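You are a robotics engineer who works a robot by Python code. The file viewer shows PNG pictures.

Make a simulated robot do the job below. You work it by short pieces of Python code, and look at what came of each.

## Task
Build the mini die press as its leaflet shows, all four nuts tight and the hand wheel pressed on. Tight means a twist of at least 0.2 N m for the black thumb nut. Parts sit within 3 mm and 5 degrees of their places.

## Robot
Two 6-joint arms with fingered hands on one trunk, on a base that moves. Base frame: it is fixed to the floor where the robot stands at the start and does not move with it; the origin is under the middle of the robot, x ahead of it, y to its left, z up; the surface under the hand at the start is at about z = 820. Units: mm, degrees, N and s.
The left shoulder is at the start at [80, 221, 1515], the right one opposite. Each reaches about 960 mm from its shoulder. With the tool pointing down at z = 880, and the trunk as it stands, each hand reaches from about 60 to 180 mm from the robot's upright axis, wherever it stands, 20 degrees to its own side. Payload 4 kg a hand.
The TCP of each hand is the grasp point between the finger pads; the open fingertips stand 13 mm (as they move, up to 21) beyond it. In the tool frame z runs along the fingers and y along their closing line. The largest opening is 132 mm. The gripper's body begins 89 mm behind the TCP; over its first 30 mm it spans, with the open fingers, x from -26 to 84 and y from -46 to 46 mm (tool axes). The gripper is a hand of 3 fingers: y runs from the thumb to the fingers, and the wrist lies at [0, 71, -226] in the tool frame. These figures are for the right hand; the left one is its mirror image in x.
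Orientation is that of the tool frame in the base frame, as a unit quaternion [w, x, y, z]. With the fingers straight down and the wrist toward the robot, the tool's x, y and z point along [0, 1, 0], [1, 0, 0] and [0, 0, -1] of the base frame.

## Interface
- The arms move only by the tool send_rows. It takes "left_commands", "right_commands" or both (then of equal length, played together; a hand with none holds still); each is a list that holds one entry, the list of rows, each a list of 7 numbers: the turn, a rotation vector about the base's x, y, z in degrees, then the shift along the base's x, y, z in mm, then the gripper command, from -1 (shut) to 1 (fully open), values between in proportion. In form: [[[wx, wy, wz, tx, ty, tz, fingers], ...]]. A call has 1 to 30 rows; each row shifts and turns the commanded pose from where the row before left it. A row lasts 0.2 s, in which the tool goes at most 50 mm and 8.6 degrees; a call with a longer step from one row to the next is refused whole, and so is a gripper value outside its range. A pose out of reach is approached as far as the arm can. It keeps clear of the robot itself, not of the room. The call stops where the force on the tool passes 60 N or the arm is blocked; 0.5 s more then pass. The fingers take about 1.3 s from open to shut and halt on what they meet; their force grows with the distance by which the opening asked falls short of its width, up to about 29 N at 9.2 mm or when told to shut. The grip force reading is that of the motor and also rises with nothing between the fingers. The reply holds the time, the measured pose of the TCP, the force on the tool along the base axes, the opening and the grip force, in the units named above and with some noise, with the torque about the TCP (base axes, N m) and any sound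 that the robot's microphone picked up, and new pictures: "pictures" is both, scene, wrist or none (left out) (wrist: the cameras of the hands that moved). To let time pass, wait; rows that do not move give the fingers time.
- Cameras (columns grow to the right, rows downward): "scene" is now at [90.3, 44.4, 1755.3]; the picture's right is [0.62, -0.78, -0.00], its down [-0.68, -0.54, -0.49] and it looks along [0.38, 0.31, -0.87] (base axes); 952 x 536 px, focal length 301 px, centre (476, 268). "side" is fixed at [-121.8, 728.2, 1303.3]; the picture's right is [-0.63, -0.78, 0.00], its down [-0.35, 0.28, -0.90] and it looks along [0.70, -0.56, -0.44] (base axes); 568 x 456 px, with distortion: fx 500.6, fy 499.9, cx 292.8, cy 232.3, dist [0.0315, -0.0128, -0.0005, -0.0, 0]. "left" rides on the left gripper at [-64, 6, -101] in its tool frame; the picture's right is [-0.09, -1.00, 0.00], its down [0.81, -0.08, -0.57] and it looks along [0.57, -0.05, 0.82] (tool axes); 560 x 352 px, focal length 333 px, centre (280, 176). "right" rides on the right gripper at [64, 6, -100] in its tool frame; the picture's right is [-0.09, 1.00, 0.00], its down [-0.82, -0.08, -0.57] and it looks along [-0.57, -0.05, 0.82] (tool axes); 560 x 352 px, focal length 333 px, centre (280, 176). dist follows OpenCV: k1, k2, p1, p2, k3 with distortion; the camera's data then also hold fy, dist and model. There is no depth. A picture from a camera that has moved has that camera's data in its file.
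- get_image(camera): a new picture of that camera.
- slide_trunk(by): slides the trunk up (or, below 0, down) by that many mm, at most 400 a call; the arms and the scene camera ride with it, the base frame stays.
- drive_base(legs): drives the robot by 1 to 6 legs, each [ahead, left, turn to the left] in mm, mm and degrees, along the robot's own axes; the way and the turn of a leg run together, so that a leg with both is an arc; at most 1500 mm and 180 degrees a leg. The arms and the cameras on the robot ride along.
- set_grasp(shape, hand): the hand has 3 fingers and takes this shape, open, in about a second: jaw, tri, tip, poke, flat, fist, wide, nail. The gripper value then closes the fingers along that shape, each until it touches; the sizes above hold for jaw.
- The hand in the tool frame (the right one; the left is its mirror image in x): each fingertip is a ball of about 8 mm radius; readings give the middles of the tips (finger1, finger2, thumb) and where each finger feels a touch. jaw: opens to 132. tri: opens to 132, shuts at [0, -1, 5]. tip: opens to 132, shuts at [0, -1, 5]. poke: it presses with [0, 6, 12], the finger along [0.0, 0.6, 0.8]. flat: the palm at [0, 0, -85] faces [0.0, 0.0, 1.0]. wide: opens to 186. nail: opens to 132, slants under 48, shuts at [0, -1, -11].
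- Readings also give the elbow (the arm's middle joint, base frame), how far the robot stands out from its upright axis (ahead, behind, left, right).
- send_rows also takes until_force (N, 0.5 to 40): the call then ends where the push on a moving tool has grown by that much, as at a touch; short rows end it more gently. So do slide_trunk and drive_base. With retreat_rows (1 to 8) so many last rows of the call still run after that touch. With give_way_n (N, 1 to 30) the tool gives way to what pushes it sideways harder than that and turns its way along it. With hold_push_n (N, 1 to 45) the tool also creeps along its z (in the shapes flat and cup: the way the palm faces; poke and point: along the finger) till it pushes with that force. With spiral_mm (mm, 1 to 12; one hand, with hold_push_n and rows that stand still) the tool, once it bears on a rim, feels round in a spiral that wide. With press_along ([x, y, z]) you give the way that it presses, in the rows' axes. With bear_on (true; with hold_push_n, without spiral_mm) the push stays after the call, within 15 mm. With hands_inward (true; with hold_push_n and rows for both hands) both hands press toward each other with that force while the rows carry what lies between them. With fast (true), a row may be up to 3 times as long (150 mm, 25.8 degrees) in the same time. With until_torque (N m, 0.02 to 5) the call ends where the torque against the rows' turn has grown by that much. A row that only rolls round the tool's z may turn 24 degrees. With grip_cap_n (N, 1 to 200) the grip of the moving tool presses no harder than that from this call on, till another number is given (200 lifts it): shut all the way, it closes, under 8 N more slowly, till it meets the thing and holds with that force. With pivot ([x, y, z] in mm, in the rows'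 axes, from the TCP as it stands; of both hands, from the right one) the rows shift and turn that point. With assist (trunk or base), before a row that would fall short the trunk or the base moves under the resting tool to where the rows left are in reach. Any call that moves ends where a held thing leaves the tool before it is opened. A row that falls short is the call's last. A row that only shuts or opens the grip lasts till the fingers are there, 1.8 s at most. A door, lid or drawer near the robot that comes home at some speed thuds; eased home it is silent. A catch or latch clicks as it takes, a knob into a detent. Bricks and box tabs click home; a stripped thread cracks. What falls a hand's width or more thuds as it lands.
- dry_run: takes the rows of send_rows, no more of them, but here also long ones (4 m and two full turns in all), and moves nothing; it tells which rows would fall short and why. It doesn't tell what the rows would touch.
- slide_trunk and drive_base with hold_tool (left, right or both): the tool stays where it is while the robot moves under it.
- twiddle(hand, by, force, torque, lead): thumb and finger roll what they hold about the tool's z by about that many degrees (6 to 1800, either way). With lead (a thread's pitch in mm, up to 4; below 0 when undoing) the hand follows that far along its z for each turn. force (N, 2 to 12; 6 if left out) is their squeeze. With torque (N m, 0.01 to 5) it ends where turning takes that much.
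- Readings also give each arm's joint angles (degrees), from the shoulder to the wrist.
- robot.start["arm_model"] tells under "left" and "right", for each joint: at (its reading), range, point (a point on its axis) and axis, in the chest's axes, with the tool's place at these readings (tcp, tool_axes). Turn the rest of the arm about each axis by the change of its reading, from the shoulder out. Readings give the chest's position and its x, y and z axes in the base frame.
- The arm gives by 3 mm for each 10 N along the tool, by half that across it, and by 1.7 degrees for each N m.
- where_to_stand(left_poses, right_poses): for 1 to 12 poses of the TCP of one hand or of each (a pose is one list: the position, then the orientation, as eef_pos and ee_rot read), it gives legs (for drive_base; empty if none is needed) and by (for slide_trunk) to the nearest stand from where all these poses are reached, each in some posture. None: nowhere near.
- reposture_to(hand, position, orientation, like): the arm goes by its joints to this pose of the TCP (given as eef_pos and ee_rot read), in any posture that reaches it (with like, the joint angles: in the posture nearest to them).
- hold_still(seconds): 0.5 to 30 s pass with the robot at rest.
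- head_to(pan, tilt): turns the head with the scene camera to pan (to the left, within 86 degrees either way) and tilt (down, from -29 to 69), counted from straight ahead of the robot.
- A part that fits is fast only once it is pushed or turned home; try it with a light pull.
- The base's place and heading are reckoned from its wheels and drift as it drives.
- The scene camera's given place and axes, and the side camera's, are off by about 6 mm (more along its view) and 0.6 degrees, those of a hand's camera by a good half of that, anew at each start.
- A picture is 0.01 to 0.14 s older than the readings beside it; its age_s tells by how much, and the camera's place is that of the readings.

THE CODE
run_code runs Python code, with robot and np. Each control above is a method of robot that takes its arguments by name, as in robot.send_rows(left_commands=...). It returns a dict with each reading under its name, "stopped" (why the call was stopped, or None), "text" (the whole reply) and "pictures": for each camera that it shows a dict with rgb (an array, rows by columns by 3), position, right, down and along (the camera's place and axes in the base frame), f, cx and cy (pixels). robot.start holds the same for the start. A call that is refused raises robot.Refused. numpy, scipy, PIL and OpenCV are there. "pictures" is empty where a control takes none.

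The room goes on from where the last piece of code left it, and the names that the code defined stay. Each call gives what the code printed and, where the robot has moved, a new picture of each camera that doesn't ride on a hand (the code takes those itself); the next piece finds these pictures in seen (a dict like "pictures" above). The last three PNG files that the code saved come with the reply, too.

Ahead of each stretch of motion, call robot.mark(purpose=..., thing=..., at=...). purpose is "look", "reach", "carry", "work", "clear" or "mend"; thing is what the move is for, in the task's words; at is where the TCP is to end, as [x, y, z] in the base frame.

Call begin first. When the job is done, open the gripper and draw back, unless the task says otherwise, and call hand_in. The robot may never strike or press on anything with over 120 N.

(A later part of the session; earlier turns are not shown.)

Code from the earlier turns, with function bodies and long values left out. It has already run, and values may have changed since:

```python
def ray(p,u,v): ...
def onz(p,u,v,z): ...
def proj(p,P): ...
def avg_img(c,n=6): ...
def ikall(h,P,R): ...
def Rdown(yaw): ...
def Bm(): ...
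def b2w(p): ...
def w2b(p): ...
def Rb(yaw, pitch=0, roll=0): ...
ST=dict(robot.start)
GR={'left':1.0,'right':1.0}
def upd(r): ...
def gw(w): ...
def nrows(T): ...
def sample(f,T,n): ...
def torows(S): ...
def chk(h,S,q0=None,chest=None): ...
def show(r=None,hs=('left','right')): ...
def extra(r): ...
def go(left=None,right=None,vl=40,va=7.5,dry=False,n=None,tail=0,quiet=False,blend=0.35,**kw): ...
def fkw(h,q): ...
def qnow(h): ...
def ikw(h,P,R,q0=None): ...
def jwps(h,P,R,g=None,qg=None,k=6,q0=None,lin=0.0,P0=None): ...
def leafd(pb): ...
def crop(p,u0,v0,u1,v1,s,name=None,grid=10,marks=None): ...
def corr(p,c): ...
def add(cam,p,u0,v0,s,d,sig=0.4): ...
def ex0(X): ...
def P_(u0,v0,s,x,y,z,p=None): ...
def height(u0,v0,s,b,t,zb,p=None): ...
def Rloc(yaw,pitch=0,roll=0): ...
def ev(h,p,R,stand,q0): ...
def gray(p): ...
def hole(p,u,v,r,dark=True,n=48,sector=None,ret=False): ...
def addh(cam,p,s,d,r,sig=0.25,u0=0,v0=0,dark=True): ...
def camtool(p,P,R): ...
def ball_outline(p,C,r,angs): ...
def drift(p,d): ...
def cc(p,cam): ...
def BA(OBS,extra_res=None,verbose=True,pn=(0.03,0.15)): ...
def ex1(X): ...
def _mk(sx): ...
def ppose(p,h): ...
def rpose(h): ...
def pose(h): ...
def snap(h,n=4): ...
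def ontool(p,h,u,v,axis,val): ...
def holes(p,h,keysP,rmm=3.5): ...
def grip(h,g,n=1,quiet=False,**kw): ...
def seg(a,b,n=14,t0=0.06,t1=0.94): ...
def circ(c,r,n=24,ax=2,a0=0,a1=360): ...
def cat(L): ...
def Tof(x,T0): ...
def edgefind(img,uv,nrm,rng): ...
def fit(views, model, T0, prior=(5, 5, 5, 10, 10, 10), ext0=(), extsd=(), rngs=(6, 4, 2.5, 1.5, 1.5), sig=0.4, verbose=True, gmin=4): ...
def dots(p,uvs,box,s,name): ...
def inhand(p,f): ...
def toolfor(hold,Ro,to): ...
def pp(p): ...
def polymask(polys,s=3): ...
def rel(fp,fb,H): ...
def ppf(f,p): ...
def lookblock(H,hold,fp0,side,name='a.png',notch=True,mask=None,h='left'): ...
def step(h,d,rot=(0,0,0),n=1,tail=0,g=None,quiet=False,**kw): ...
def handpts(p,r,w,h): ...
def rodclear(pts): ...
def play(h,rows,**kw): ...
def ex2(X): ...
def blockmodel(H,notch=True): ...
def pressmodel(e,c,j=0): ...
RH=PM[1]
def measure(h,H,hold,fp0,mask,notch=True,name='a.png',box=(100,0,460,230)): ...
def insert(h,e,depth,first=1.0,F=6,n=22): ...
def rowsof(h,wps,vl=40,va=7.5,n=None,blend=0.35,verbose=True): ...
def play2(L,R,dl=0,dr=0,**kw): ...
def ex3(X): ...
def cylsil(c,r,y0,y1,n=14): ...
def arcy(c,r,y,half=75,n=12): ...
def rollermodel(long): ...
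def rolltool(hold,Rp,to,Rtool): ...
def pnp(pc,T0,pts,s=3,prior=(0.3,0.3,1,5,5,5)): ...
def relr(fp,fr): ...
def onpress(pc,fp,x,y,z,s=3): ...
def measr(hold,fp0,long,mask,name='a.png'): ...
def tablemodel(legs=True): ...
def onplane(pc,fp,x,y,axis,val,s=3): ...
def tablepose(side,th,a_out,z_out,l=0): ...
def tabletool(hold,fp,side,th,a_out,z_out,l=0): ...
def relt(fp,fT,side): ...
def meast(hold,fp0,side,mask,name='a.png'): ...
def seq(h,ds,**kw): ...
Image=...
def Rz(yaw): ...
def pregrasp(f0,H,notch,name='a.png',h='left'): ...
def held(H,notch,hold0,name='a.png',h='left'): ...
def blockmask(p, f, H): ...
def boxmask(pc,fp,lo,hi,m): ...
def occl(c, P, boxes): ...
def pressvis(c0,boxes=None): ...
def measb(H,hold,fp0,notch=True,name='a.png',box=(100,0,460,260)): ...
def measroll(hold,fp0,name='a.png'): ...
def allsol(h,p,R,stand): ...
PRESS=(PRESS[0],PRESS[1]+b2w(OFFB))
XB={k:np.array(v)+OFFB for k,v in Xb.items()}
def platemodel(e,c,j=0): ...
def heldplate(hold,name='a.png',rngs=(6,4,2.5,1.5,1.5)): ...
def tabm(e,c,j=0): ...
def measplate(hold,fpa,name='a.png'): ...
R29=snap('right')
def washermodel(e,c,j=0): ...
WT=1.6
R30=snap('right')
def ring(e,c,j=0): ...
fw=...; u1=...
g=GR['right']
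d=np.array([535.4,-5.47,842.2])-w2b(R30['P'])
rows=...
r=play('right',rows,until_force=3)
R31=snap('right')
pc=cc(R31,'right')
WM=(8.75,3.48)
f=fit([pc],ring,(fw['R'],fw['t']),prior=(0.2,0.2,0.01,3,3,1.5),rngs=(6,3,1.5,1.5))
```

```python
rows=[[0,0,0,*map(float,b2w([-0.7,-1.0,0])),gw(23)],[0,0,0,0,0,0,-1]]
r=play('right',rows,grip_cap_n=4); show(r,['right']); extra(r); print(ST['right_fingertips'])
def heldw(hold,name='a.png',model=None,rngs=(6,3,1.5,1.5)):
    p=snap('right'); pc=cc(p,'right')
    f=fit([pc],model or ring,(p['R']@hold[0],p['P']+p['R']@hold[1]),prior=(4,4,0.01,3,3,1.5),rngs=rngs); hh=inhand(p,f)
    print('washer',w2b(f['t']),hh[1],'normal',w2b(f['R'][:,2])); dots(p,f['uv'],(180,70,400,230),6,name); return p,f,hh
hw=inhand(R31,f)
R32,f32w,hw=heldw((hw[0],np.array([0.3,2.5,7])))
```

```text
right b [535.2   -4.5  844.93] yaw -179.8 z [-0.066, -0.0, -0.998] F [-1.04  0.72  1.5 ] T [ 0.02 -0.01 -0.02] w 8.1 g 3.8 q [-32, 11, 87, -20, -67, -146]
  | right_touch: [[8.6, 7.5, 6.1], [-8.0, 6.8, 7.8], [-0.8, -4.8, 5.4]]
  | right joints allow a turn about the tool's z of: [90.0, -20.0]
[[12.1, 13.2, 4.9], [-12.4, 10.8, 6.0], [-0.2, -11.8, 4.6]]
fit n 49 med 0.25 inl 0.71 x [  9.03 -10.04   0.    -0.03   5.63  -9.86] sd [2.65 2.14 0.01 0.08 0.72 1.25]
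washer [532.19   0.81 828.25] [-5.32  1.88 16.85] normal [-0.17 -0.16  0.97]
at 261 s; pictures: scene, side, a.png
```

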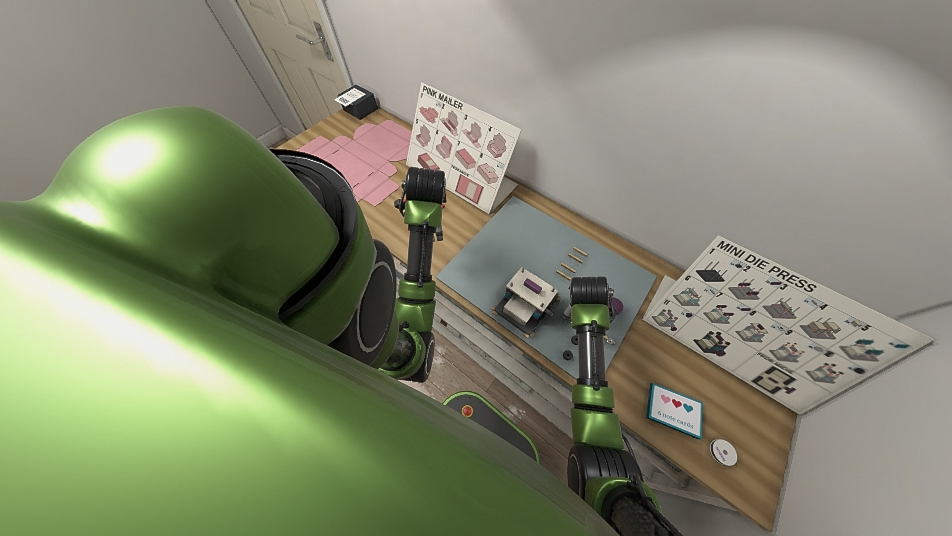

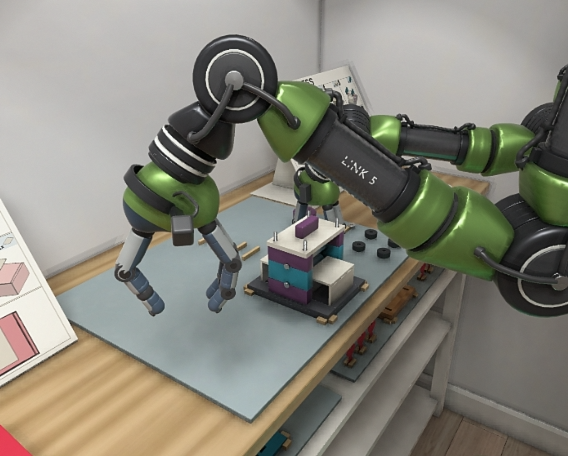

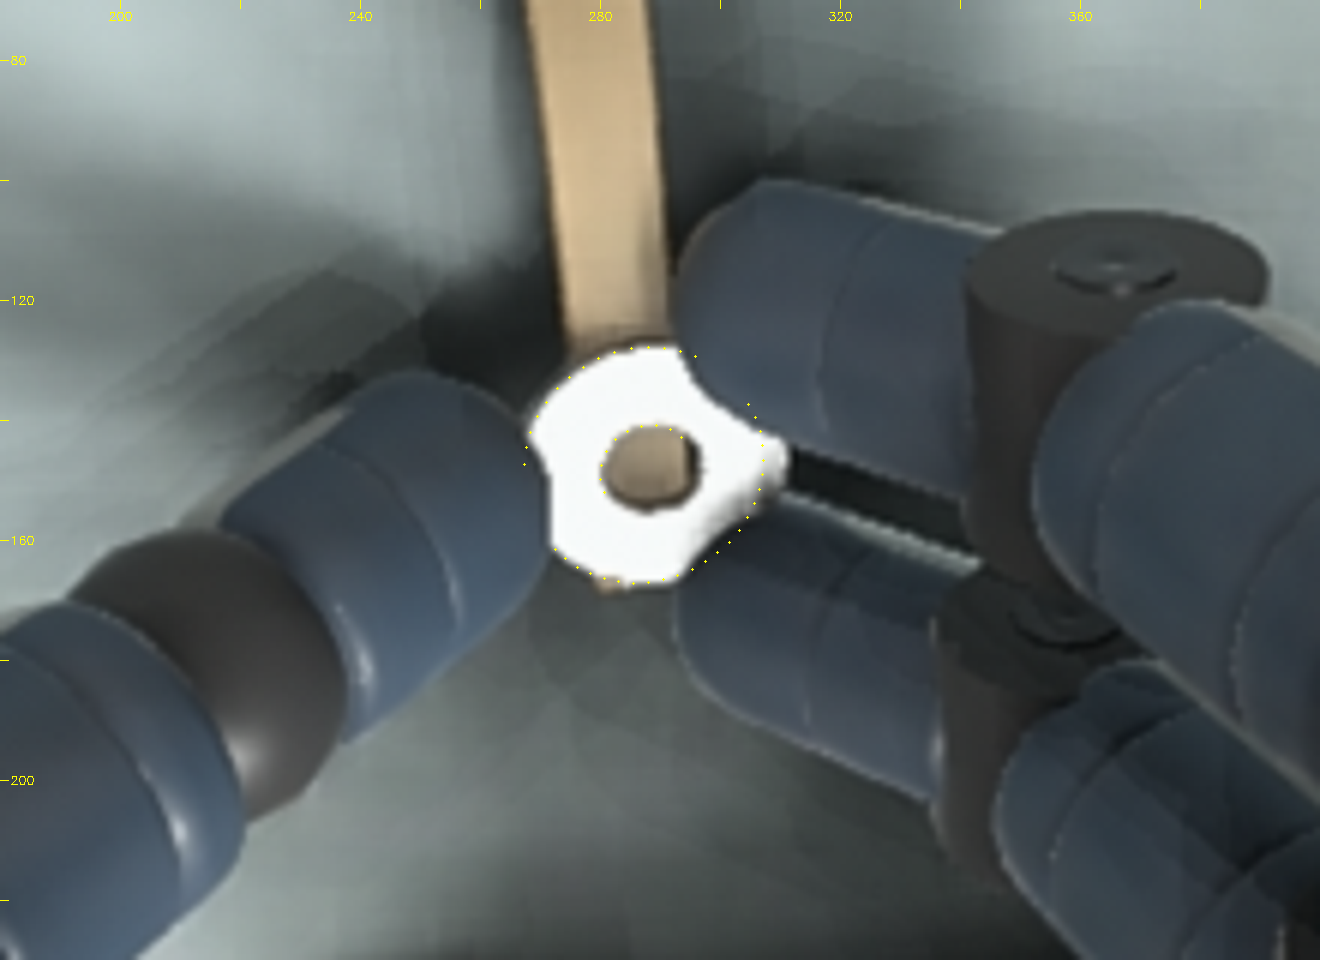

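```python
def ringheld(e,c,j=0):
    ro,ri=WM; an=np.degrees(np.arctan2(c[1],c[0]))
    return cat([circ([0,0,0],ro,8,2,an+180-22,an+180+26),circ([0,0,-WT],ro,10,2,an-50,an+12),circ([0,0,0],ri,12,2,an-80,an+95),circ([0,0,0],ro,3,2,an-95,an-80)])
def heldw(hold,name='a.png',rngs=(5,3,1.5,1.5),zsd=0.4,p=None):
    p=p or snap('right'); pc=cc(p,'right')
    f=fit([pc],ringheld,(p['R']@hold[0],p['P']+p['R']@hold[1]),prior=(0.5,0.5,0.01,3,3,zsd),rngs=rngs); hh=inhand(p,f)
    print('washer',w2b(f['t']),hh[1]); dots(p,f['uv'],(180,70,400,230),6,name); return p,f,hh
R32,f32w,hw=heldw((inhand(R31,f)[0],np.array([0.3,2.3,7.1])),'b.png',p=R32)
ROD={'BL':(28,49),'FL':(-28,49),'BR':(28,-49),'FR':(-28,-49)}
def carry_to(rod,hold,ztop,vl=38):
    Pt,Rt=toolfor(hold,PRESS[0],pp([*ROD[rod],ztop])); P,R=pose('right'); b=w2b(P); t=w2b(Pt)
    u=(t-b)[:2]; L=np.linalg.norm(u); u/=L; s1=(35-b[1])/u[1]
    wp=[(P+[0,0,22],R),(b2w([*(b[:2]+u*max(s1-12,5)),982]),Rt),(b2w([*(t[:2]-u*14),max(t[2]+12,982)]),Rt),(Pt,Rt)]
    rows,S,m=rowsof('right',wp,vl=vl); print([w2b(s[0]).round().tolist() for s in S])
    return go(right=wp,vl=vl,tail=1)
robot.mark(purpose='carry',thing='first washer',at=toolfor(hw,PRESS[0],pp([28,49,104]))[0].tolist())
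carry_to('BL',hw,RH+WT+7,vl=32)
R33,f33w,hw2=heldw(hw); crop(R33,0,0,560,352,2.6,'c.png')
```

```text
fit n 29 med 0.45 inl 0.76 x [-0.03 -0.01  0.   -0.3   0.15 -0.02] sd [0.48 0.5  0.01 0.09 0.25 0.38]
washer [532.14  -4.66 837.98] [0.15 2.6  7.14]
right 12 min margin 23 q [ -49.   28.   81.  -26.  -84. -135.]
[[535.0, -4.0, 845.0], [535.0, -4.0, 858.0], [535.0, -0.0, 885.0], [534.0, 6.0, 912.0], [533.0, 13.0, 939.0], [532.0, 22.0, 963.0], [530.0, 39.0, 977.0], [527.0, 63.0, 982.0], [523.0, 90.0, 982.0], [520.0, 118.0, 982.0], [516.0, 146.0, 982.0], [514.0, 163.0, 974.0], [513.0, 169.0, 968.0]]
STOPPED: stopped in row 4 (right hand): the held thing left the tool; the commanded pose is now the measured one
right b [535.54  -3.97 867.44] yaw -179.8 z [-0.066, 0.0, -0.998] F [ 0.6  -0.07 -0.9 ] T [-0.02  0.02 -0.03] w 0.0 g 4.5 q [-32, 11, 90, -19, -70, -147]
  | right joints allow a turn about the tool's z of: [80.0, -20.0]
  | stopped in row 4 (right hand): the held thing left the tool; the commanded pose is now the measured one
fit n 16 med 0.74 inl 0.44 x [ 0.03  0.05 -0.   -1.43  1.5   0.01] sd [0.49 0.51 0.01 0.13 0.28 0.39]
washer [531.05  -2.62 860.5 ] [-1.36  4.02  7.22]
at 262 s; pictures: scene, side, b.png, a.png, c.png
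```

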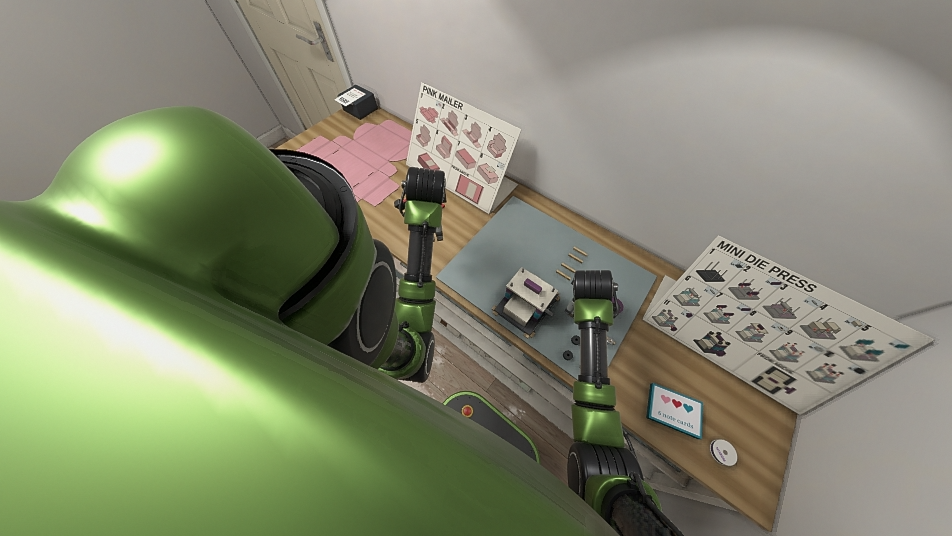

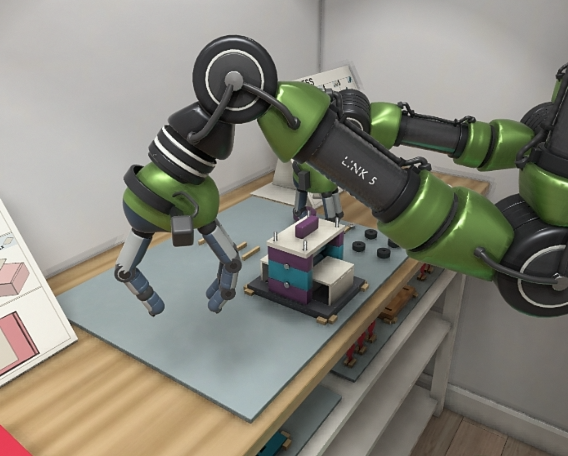

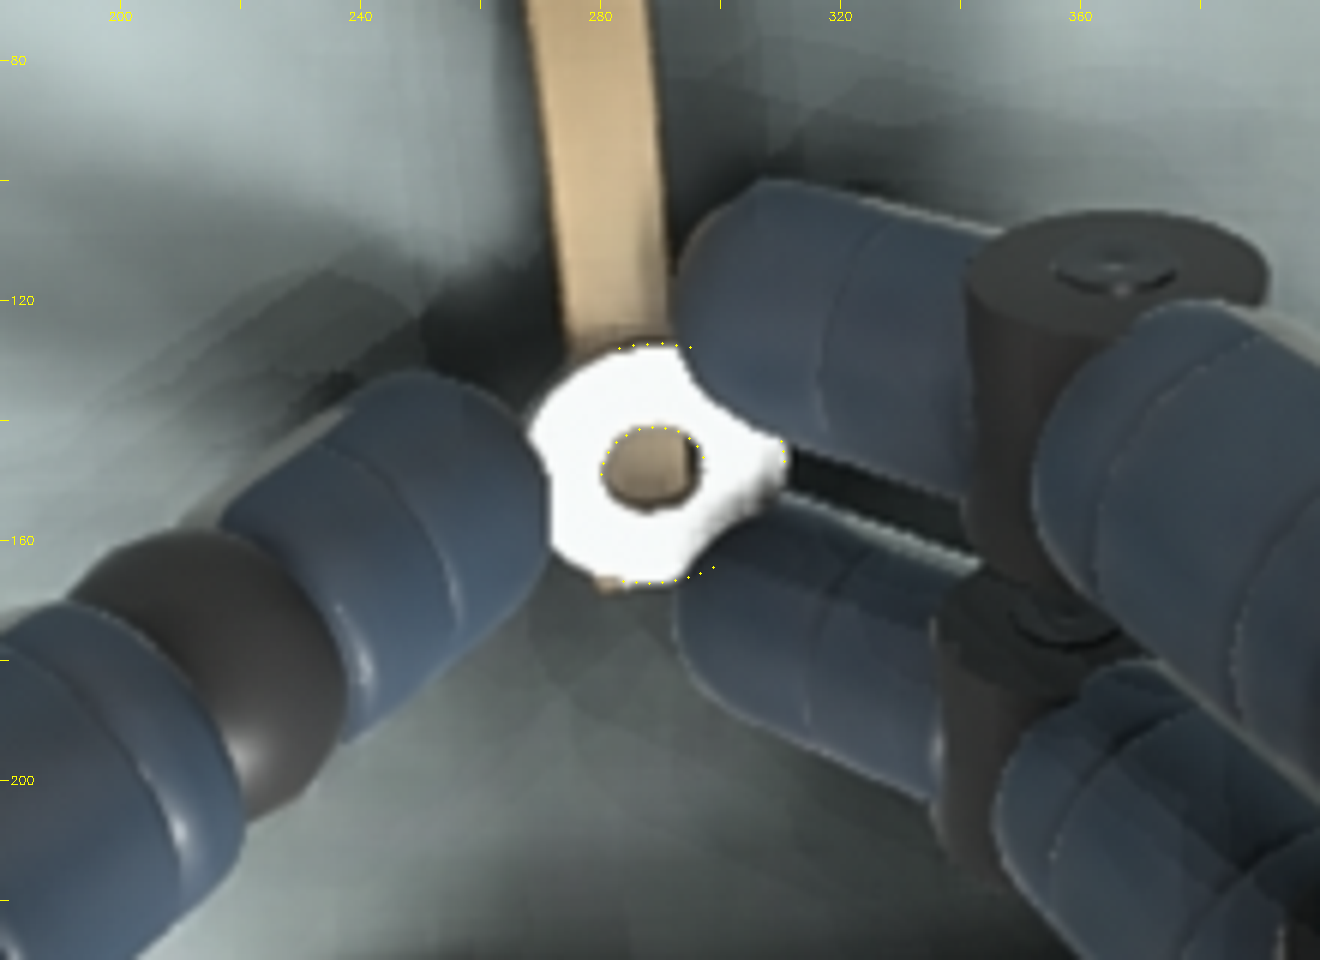

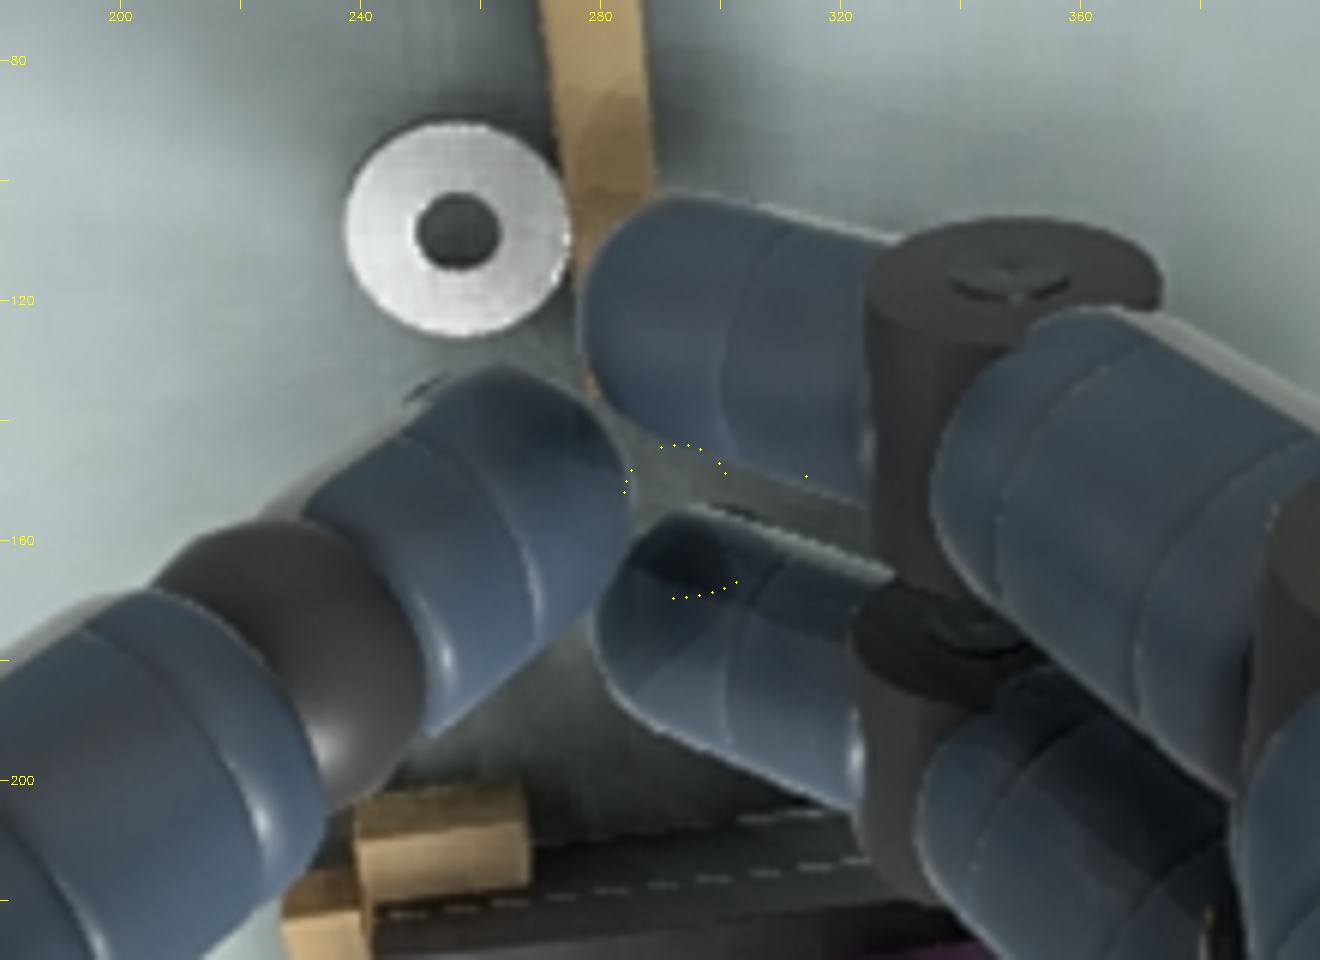

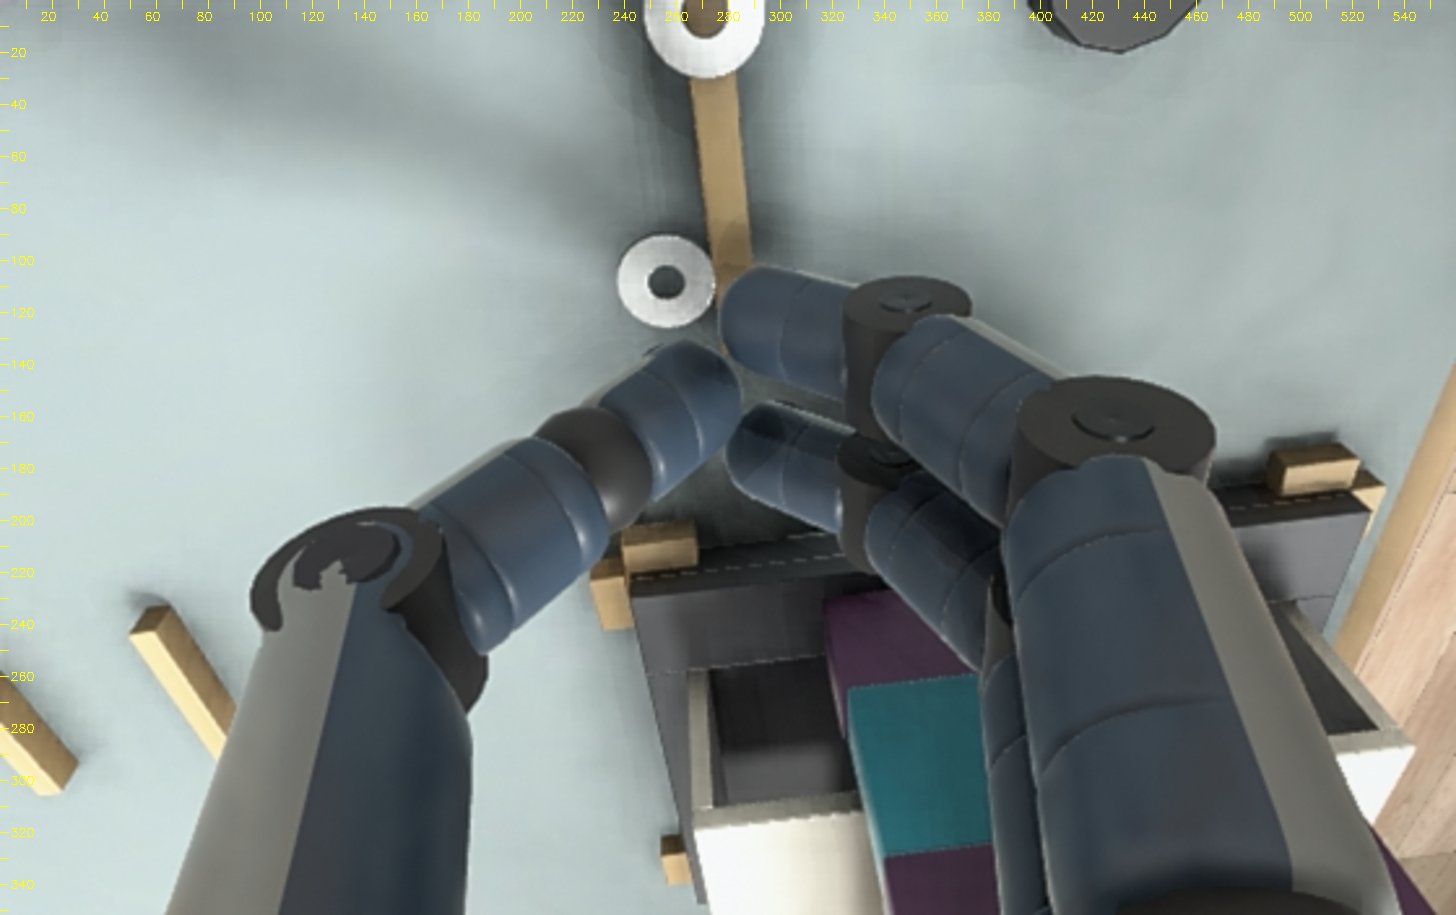

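```python
pc=cc(R33,'right')
c0=onz(pc,180+458/6,70+230/6,829.3); print(w2b(c0))
fw=fit([pc],ring,(Rz(0),c0),prior=(1,1,0.01,3,3,1.5),rngs=(3,1.5,1.5)); print(w2b(fw['t']),w2b(fw['R'][:,2]))
for x,y in[(541,20),(641,20),(556,170),(657,170)]: print(w2b(onz(pc,180+x/6,70+y/6,836.7)))
Ls=snap('left'); crop(Ls,0,0,560,352,2.6,'a.png')
Dx=snap('side'); crop(Dx,100,150,260,330,6,'b.png')
```

```text
[544.7   -9.59 829.3 ]
fit n 50 med 0.12 inl 1.0 x [-1.91  0.46 -0.    0.05  0.86 -0.69] sd [1.62 1.07 0.01 0.07 0.37 0.92]
[544.75  -8.72 828.61] [0.01 0.03 1.  ]
[536.47 -27.5  836.7 ]
[529.52 -26.7  836.7 ]
[536.6  -16.49 836.7 ]
[529.27 -15.6  836.7 ]
at 262 s; pictures: a.png, b.png
```

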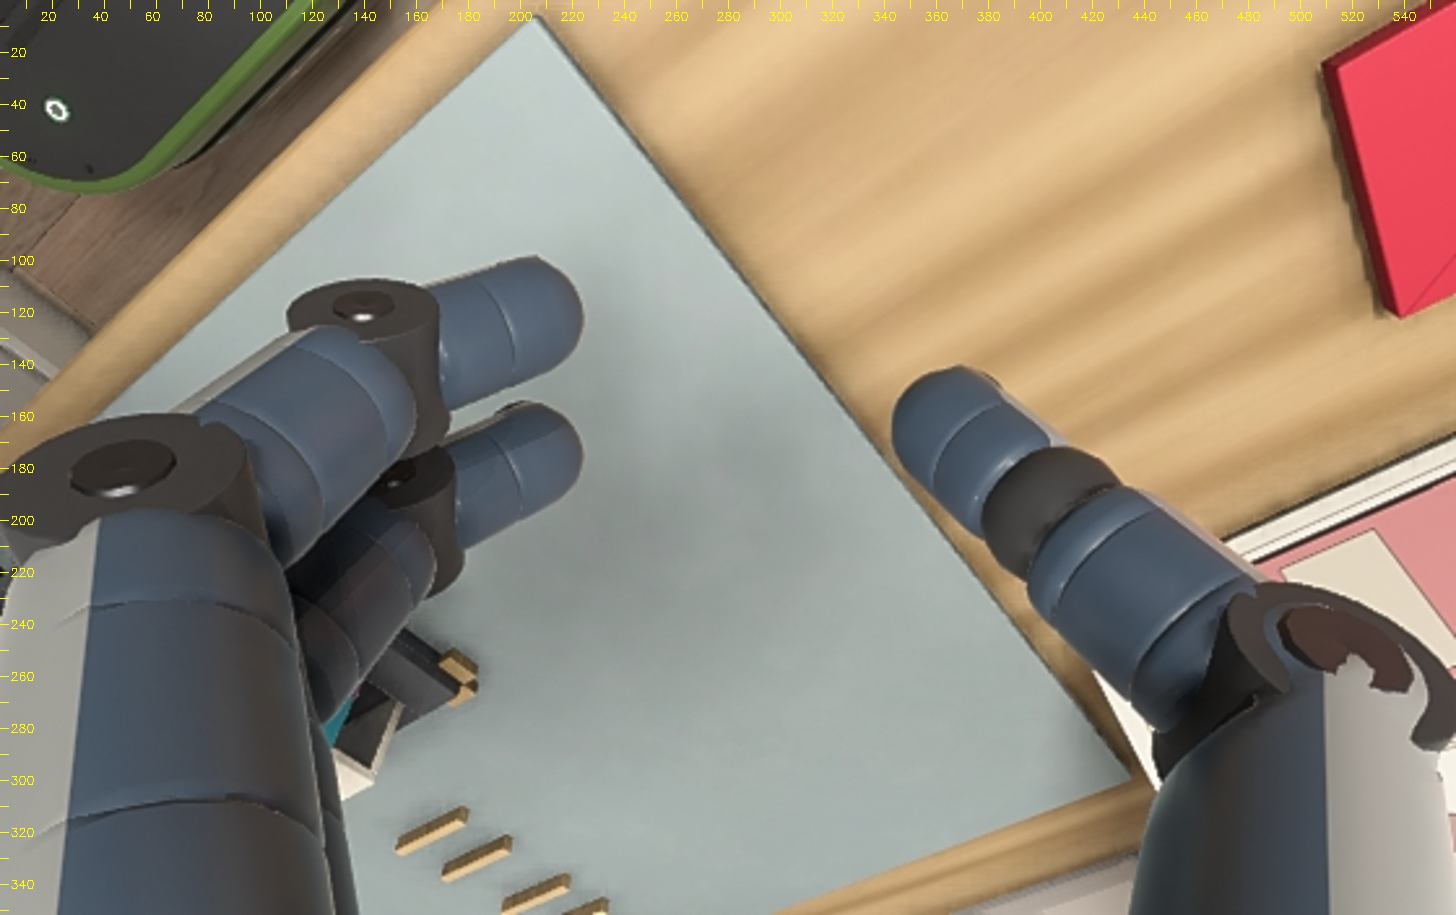

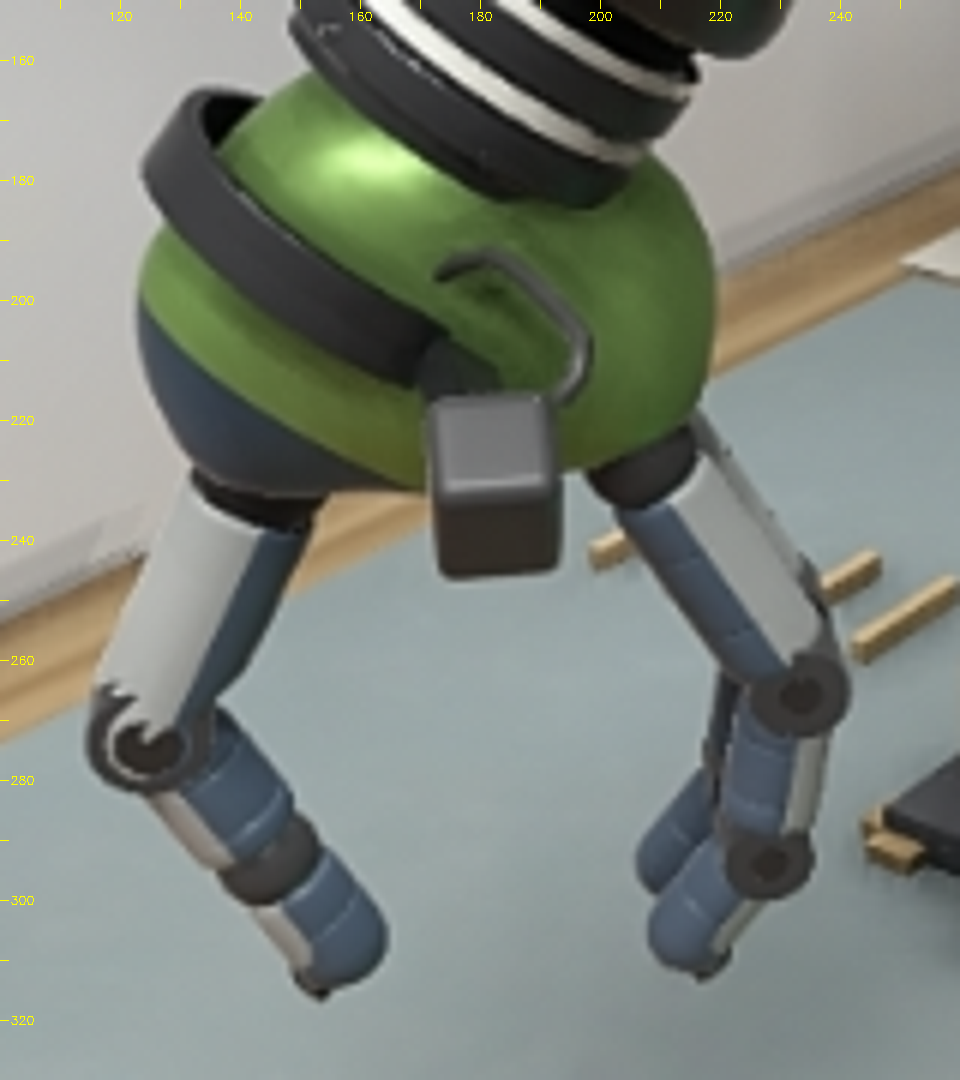

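```python
Dx=avg_img('side',16); Dx['ep']=2
a=crop(Dx,135,285,175,322,17,grid=5); b=crop(Dx,198,283,238,320,17,grid=5)
Image.fromarray(np.hstack([a,b])).save('a.png')
Ls=snap('left',12); Rs=snap('right',12)
g_=lambda x:(255*(x/255.)**0.6).astype(np.uint8)
Image.fromarray(g_(np.vstack([np.hstack([crop(Ls,170,140,230,180,12,grid=5),crop(Ls,345,130,405,170,12,grid=5)]),np.hstack([crop(R29,60,135,120,175,12,grid=5),crop(R29,450,75,510,115,12,grid=5)])]))).save('b.png')
cd=cc(Dx,'side'); P,R=pose('left'); tp=np.array(ST['left_fingertips']); print(tp); print(proj(cd,tp@R.T+P), np.linalg.norm(P-cd['position']))
```

```text
[[-11.9  30.1   4.7]
 [ 12.6  30.8   5.1]
 [ -0.1 -30.8   4.1]]
[[214.6  302.42]
 [213.08 290.56]
 [156.05 304.2 ]] 557.0392983343293
at 262 s; pictures: a.png, b.png
```

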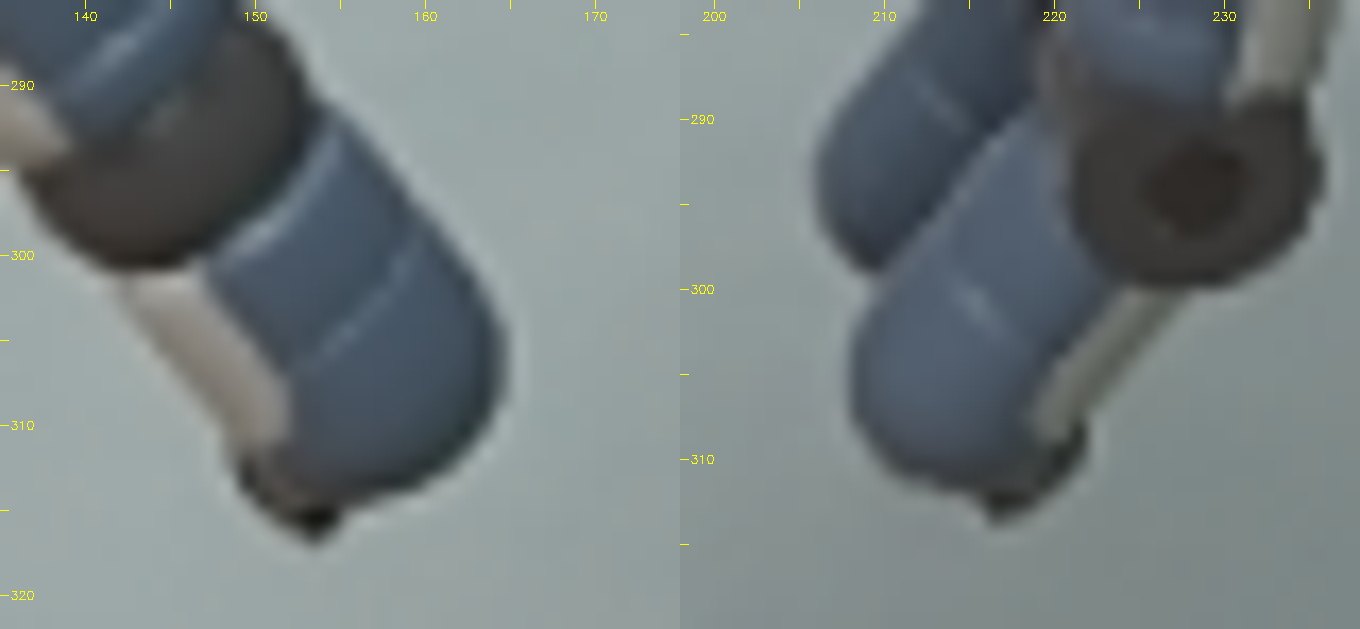

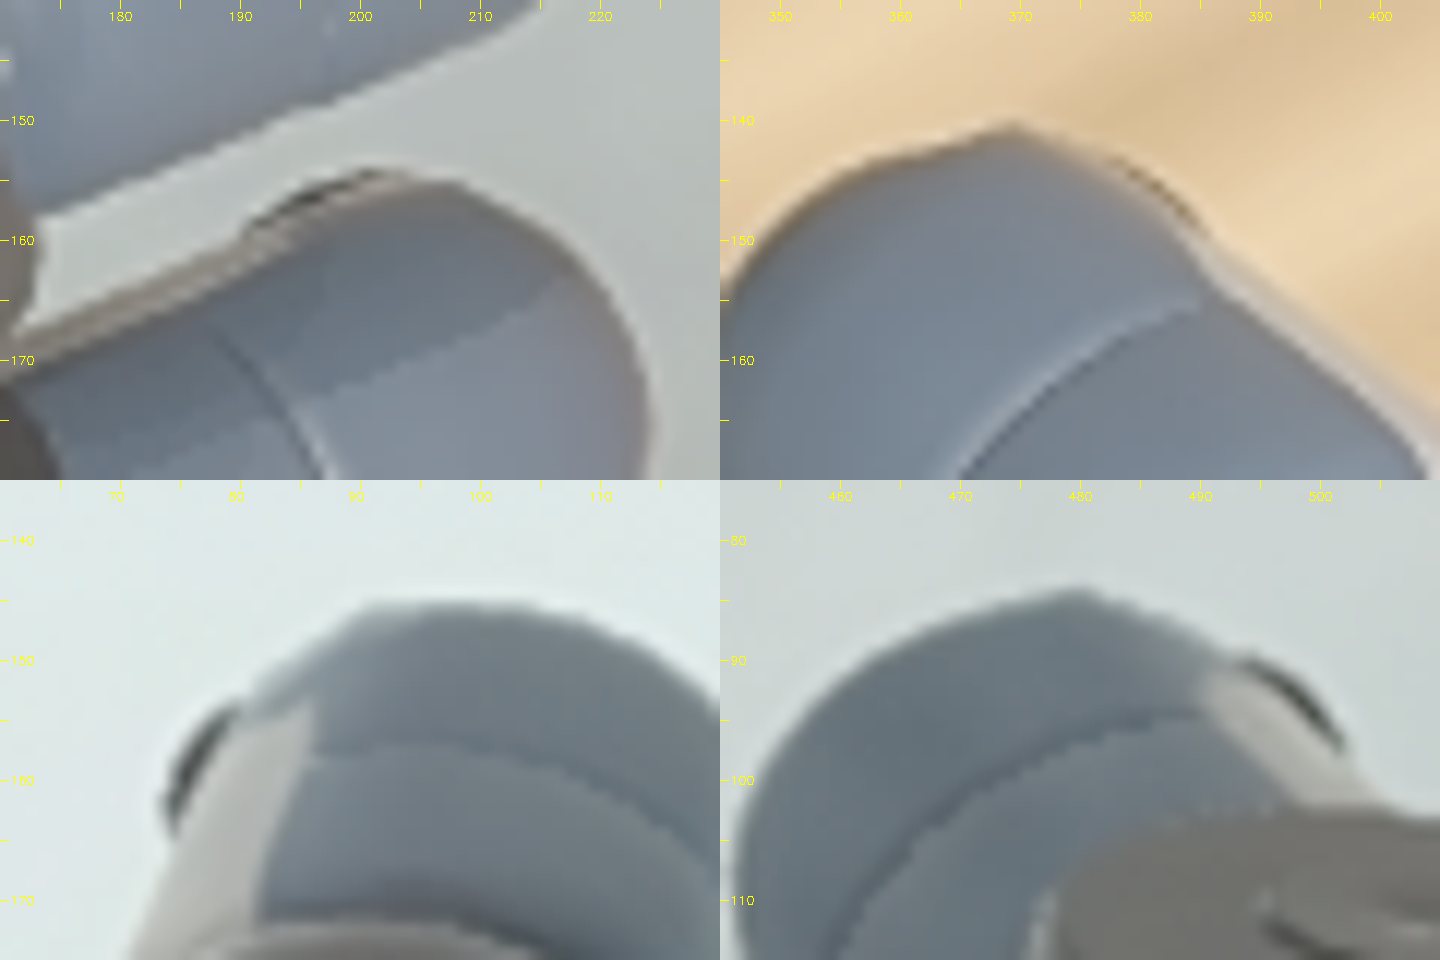

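```python
def toolray(p,h,u,v,z):
    o,d=ray(cc(p,h),u,v); o=p['R'].T@(o-p['P']); d=p['R'].T@d; return o+d*(z-o[2])/d[2]
for z in(12,14,16):
    print(z,'L thumb',toolray(Ls,'left',369.5,140.5,z),'L f1',toolray(Ls,'left',206,98.5,z),'R thumb',toolray(R32,'right',180+415/6,70+370/6,z),'R f1',toolray(R32,'right',180+762/6,70+179/6,z))
print(Ls['tips'],R32['tips'])
```

```text
12 L thumb [ -6.52 -32.01  12.  ] L f1 [-17.73  30.12  12.  ] R thumb [  6.83 -12.83  12.  ] R f1 [18.1  11.06 12.  ]
14 L thumb [ -5.47 -32.72  14.  ] L f1 [-16.87  30.51  14.  ] R thumb [  5.82 -13.14  14.  ] R f1 [17.27 11.14 14.  ]
16 L thumb [ -4.42 -33.43  16.  ] L f1 [-16.02  30.9   16.  ] R thumb [  4.8  -13.45  16.  ] R f1 [16.44 11.23 16.  ]
[[-11.9  30.1   4.7]
 [ 12.6  30.8   5.1]
 [ -0.1 -30.8   4.1]] [[ 12.1  13.2   4.9]
 [-12.4  10.8   6. ]
 [ -0.2 -11.8   4.6]]
at 262 s; pictures: none, as the robot has not moved
```

```python
W1=w2b(fw['t']); RD=Rb(180,-6); th=np.array([0,-75.2,4.0])
Pd=b2w([546.3,W1[1]-0.3,828.9+8+12])-RD@th
robot.mark(purpose='mend',thing='fallen washer: slide it clear of the rail',at=(Pd+b2w([32,0,-12])).tolist())
r=upd(robot.set_grasp(shape='nail',hand='right')); GR['right']=1.0; extra(r); print(ST['right_fingertips'])
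P,R=pose('right')
go(right=[(Pd+b2w([12,0,7]),RD),(Pd,RD)],vl=26,tail=1)
R34=snap('right'); pc=cc(R34,'right'); print(ST['right_fingertips'])
tb=R34['P']+R34['R']@np.array(ST['right_fingertips'][2]); print('thumb',w2b(tb))
crop(R34,0,0,560,352,2.6,'a.png',marks=[proj(pc,tb),proj(pc,fw['t'])])
```

```text
[[11.7, 70.0, 7.1], [-12.0, 70.1, 6.7], [-0.2, -72.0, 6.3]]
right b [472.19  -9.75 859.26] yaw -179.8 z [-0.099, 0.002, -0.995] F [-0.05  0.54 -0.2 ] T [ 0.03 -0.01  0.  ] w 131.7 g 0.1 q [-36, 3, 99, -20, -74, -144]
  | right joints allow a turn about the tool's z of: [70.0, -20.0]
[[11.7, 73.0, 5.4], [-11.3, 73.7, 4.1], [0.2, -74.8, 4.1]]
thumb [546.21  -9.66 847.77]
at 265 s; pictures: scene, side, a.png
```

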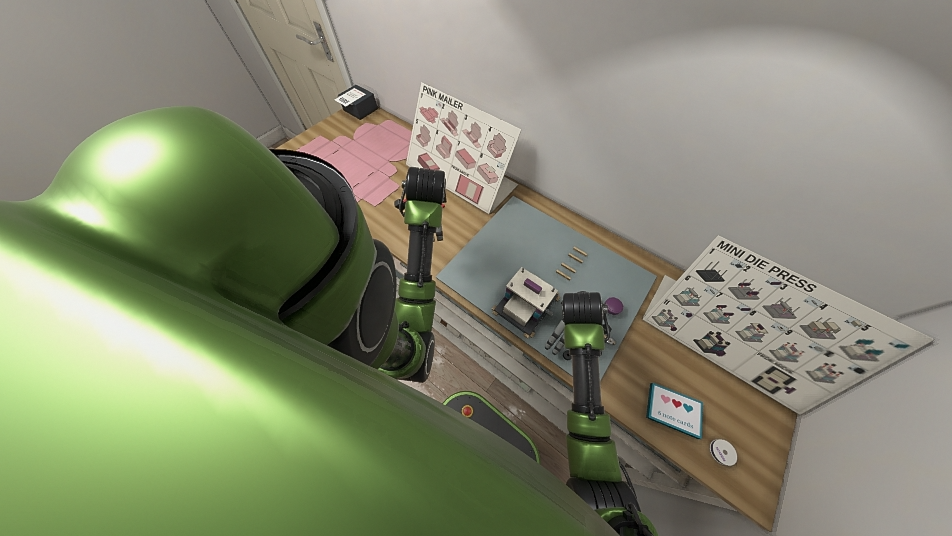

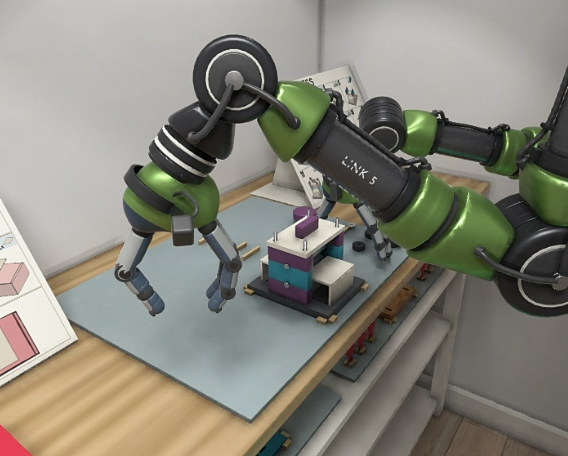

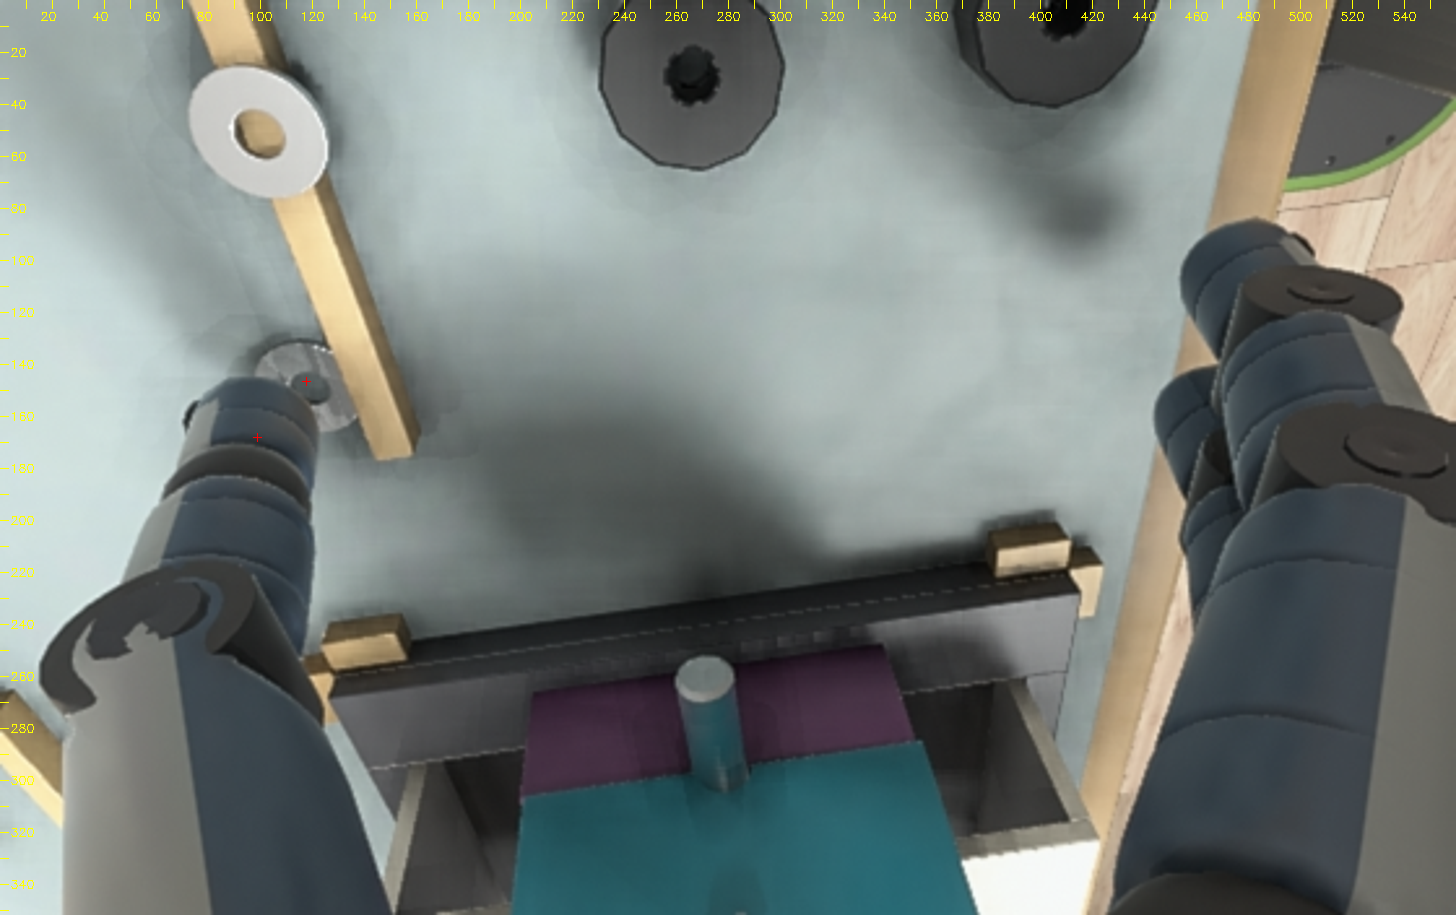

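```python
c=w2b(onz(pc,310/2.6,387/2.6,828.9)); print(c)
r=seq('right',[(0,1.4,-4),(0,0,-4)]+[(0,0,-1.5)]*5+[(0,0,0)],until_force=3)
R35=snap('right'); crop(R35,20,80,220,230,6,'a.png')
t=ST['right_touch']; print(t)
```

```text
[544.39  -7.63 828.9 ]
STOPPED: stopped in row 8 (right hand): the force on the tool changed by as much as was asked; the commanded pose now lies on the row's line, as far along as the tool got
right b [471.64  -6.84 849.47] yaw -179.7 z [-0.092, 0.003, -0.996] F [-0.12 -0.07  0.2 ] T [-0.02 -0.08 -0.01] w 130.8 g 0.0 q [-36, 3, 97, -20, -72, -143]
  | right_touch: [-, -, [0.9, -77.2, 10.1]]
  | right joints allow a turn about the tool's z of: [80.0, -20.0]
  | stopped in row 8 (right hand): the force on the tool changed by as much as was asked; the commanded pose now lies on the row's line, as far along as the tool got
[None, None, [0.9, -77.2, 10.1]]
at 267 s; pictures: scene, side, a.png
```

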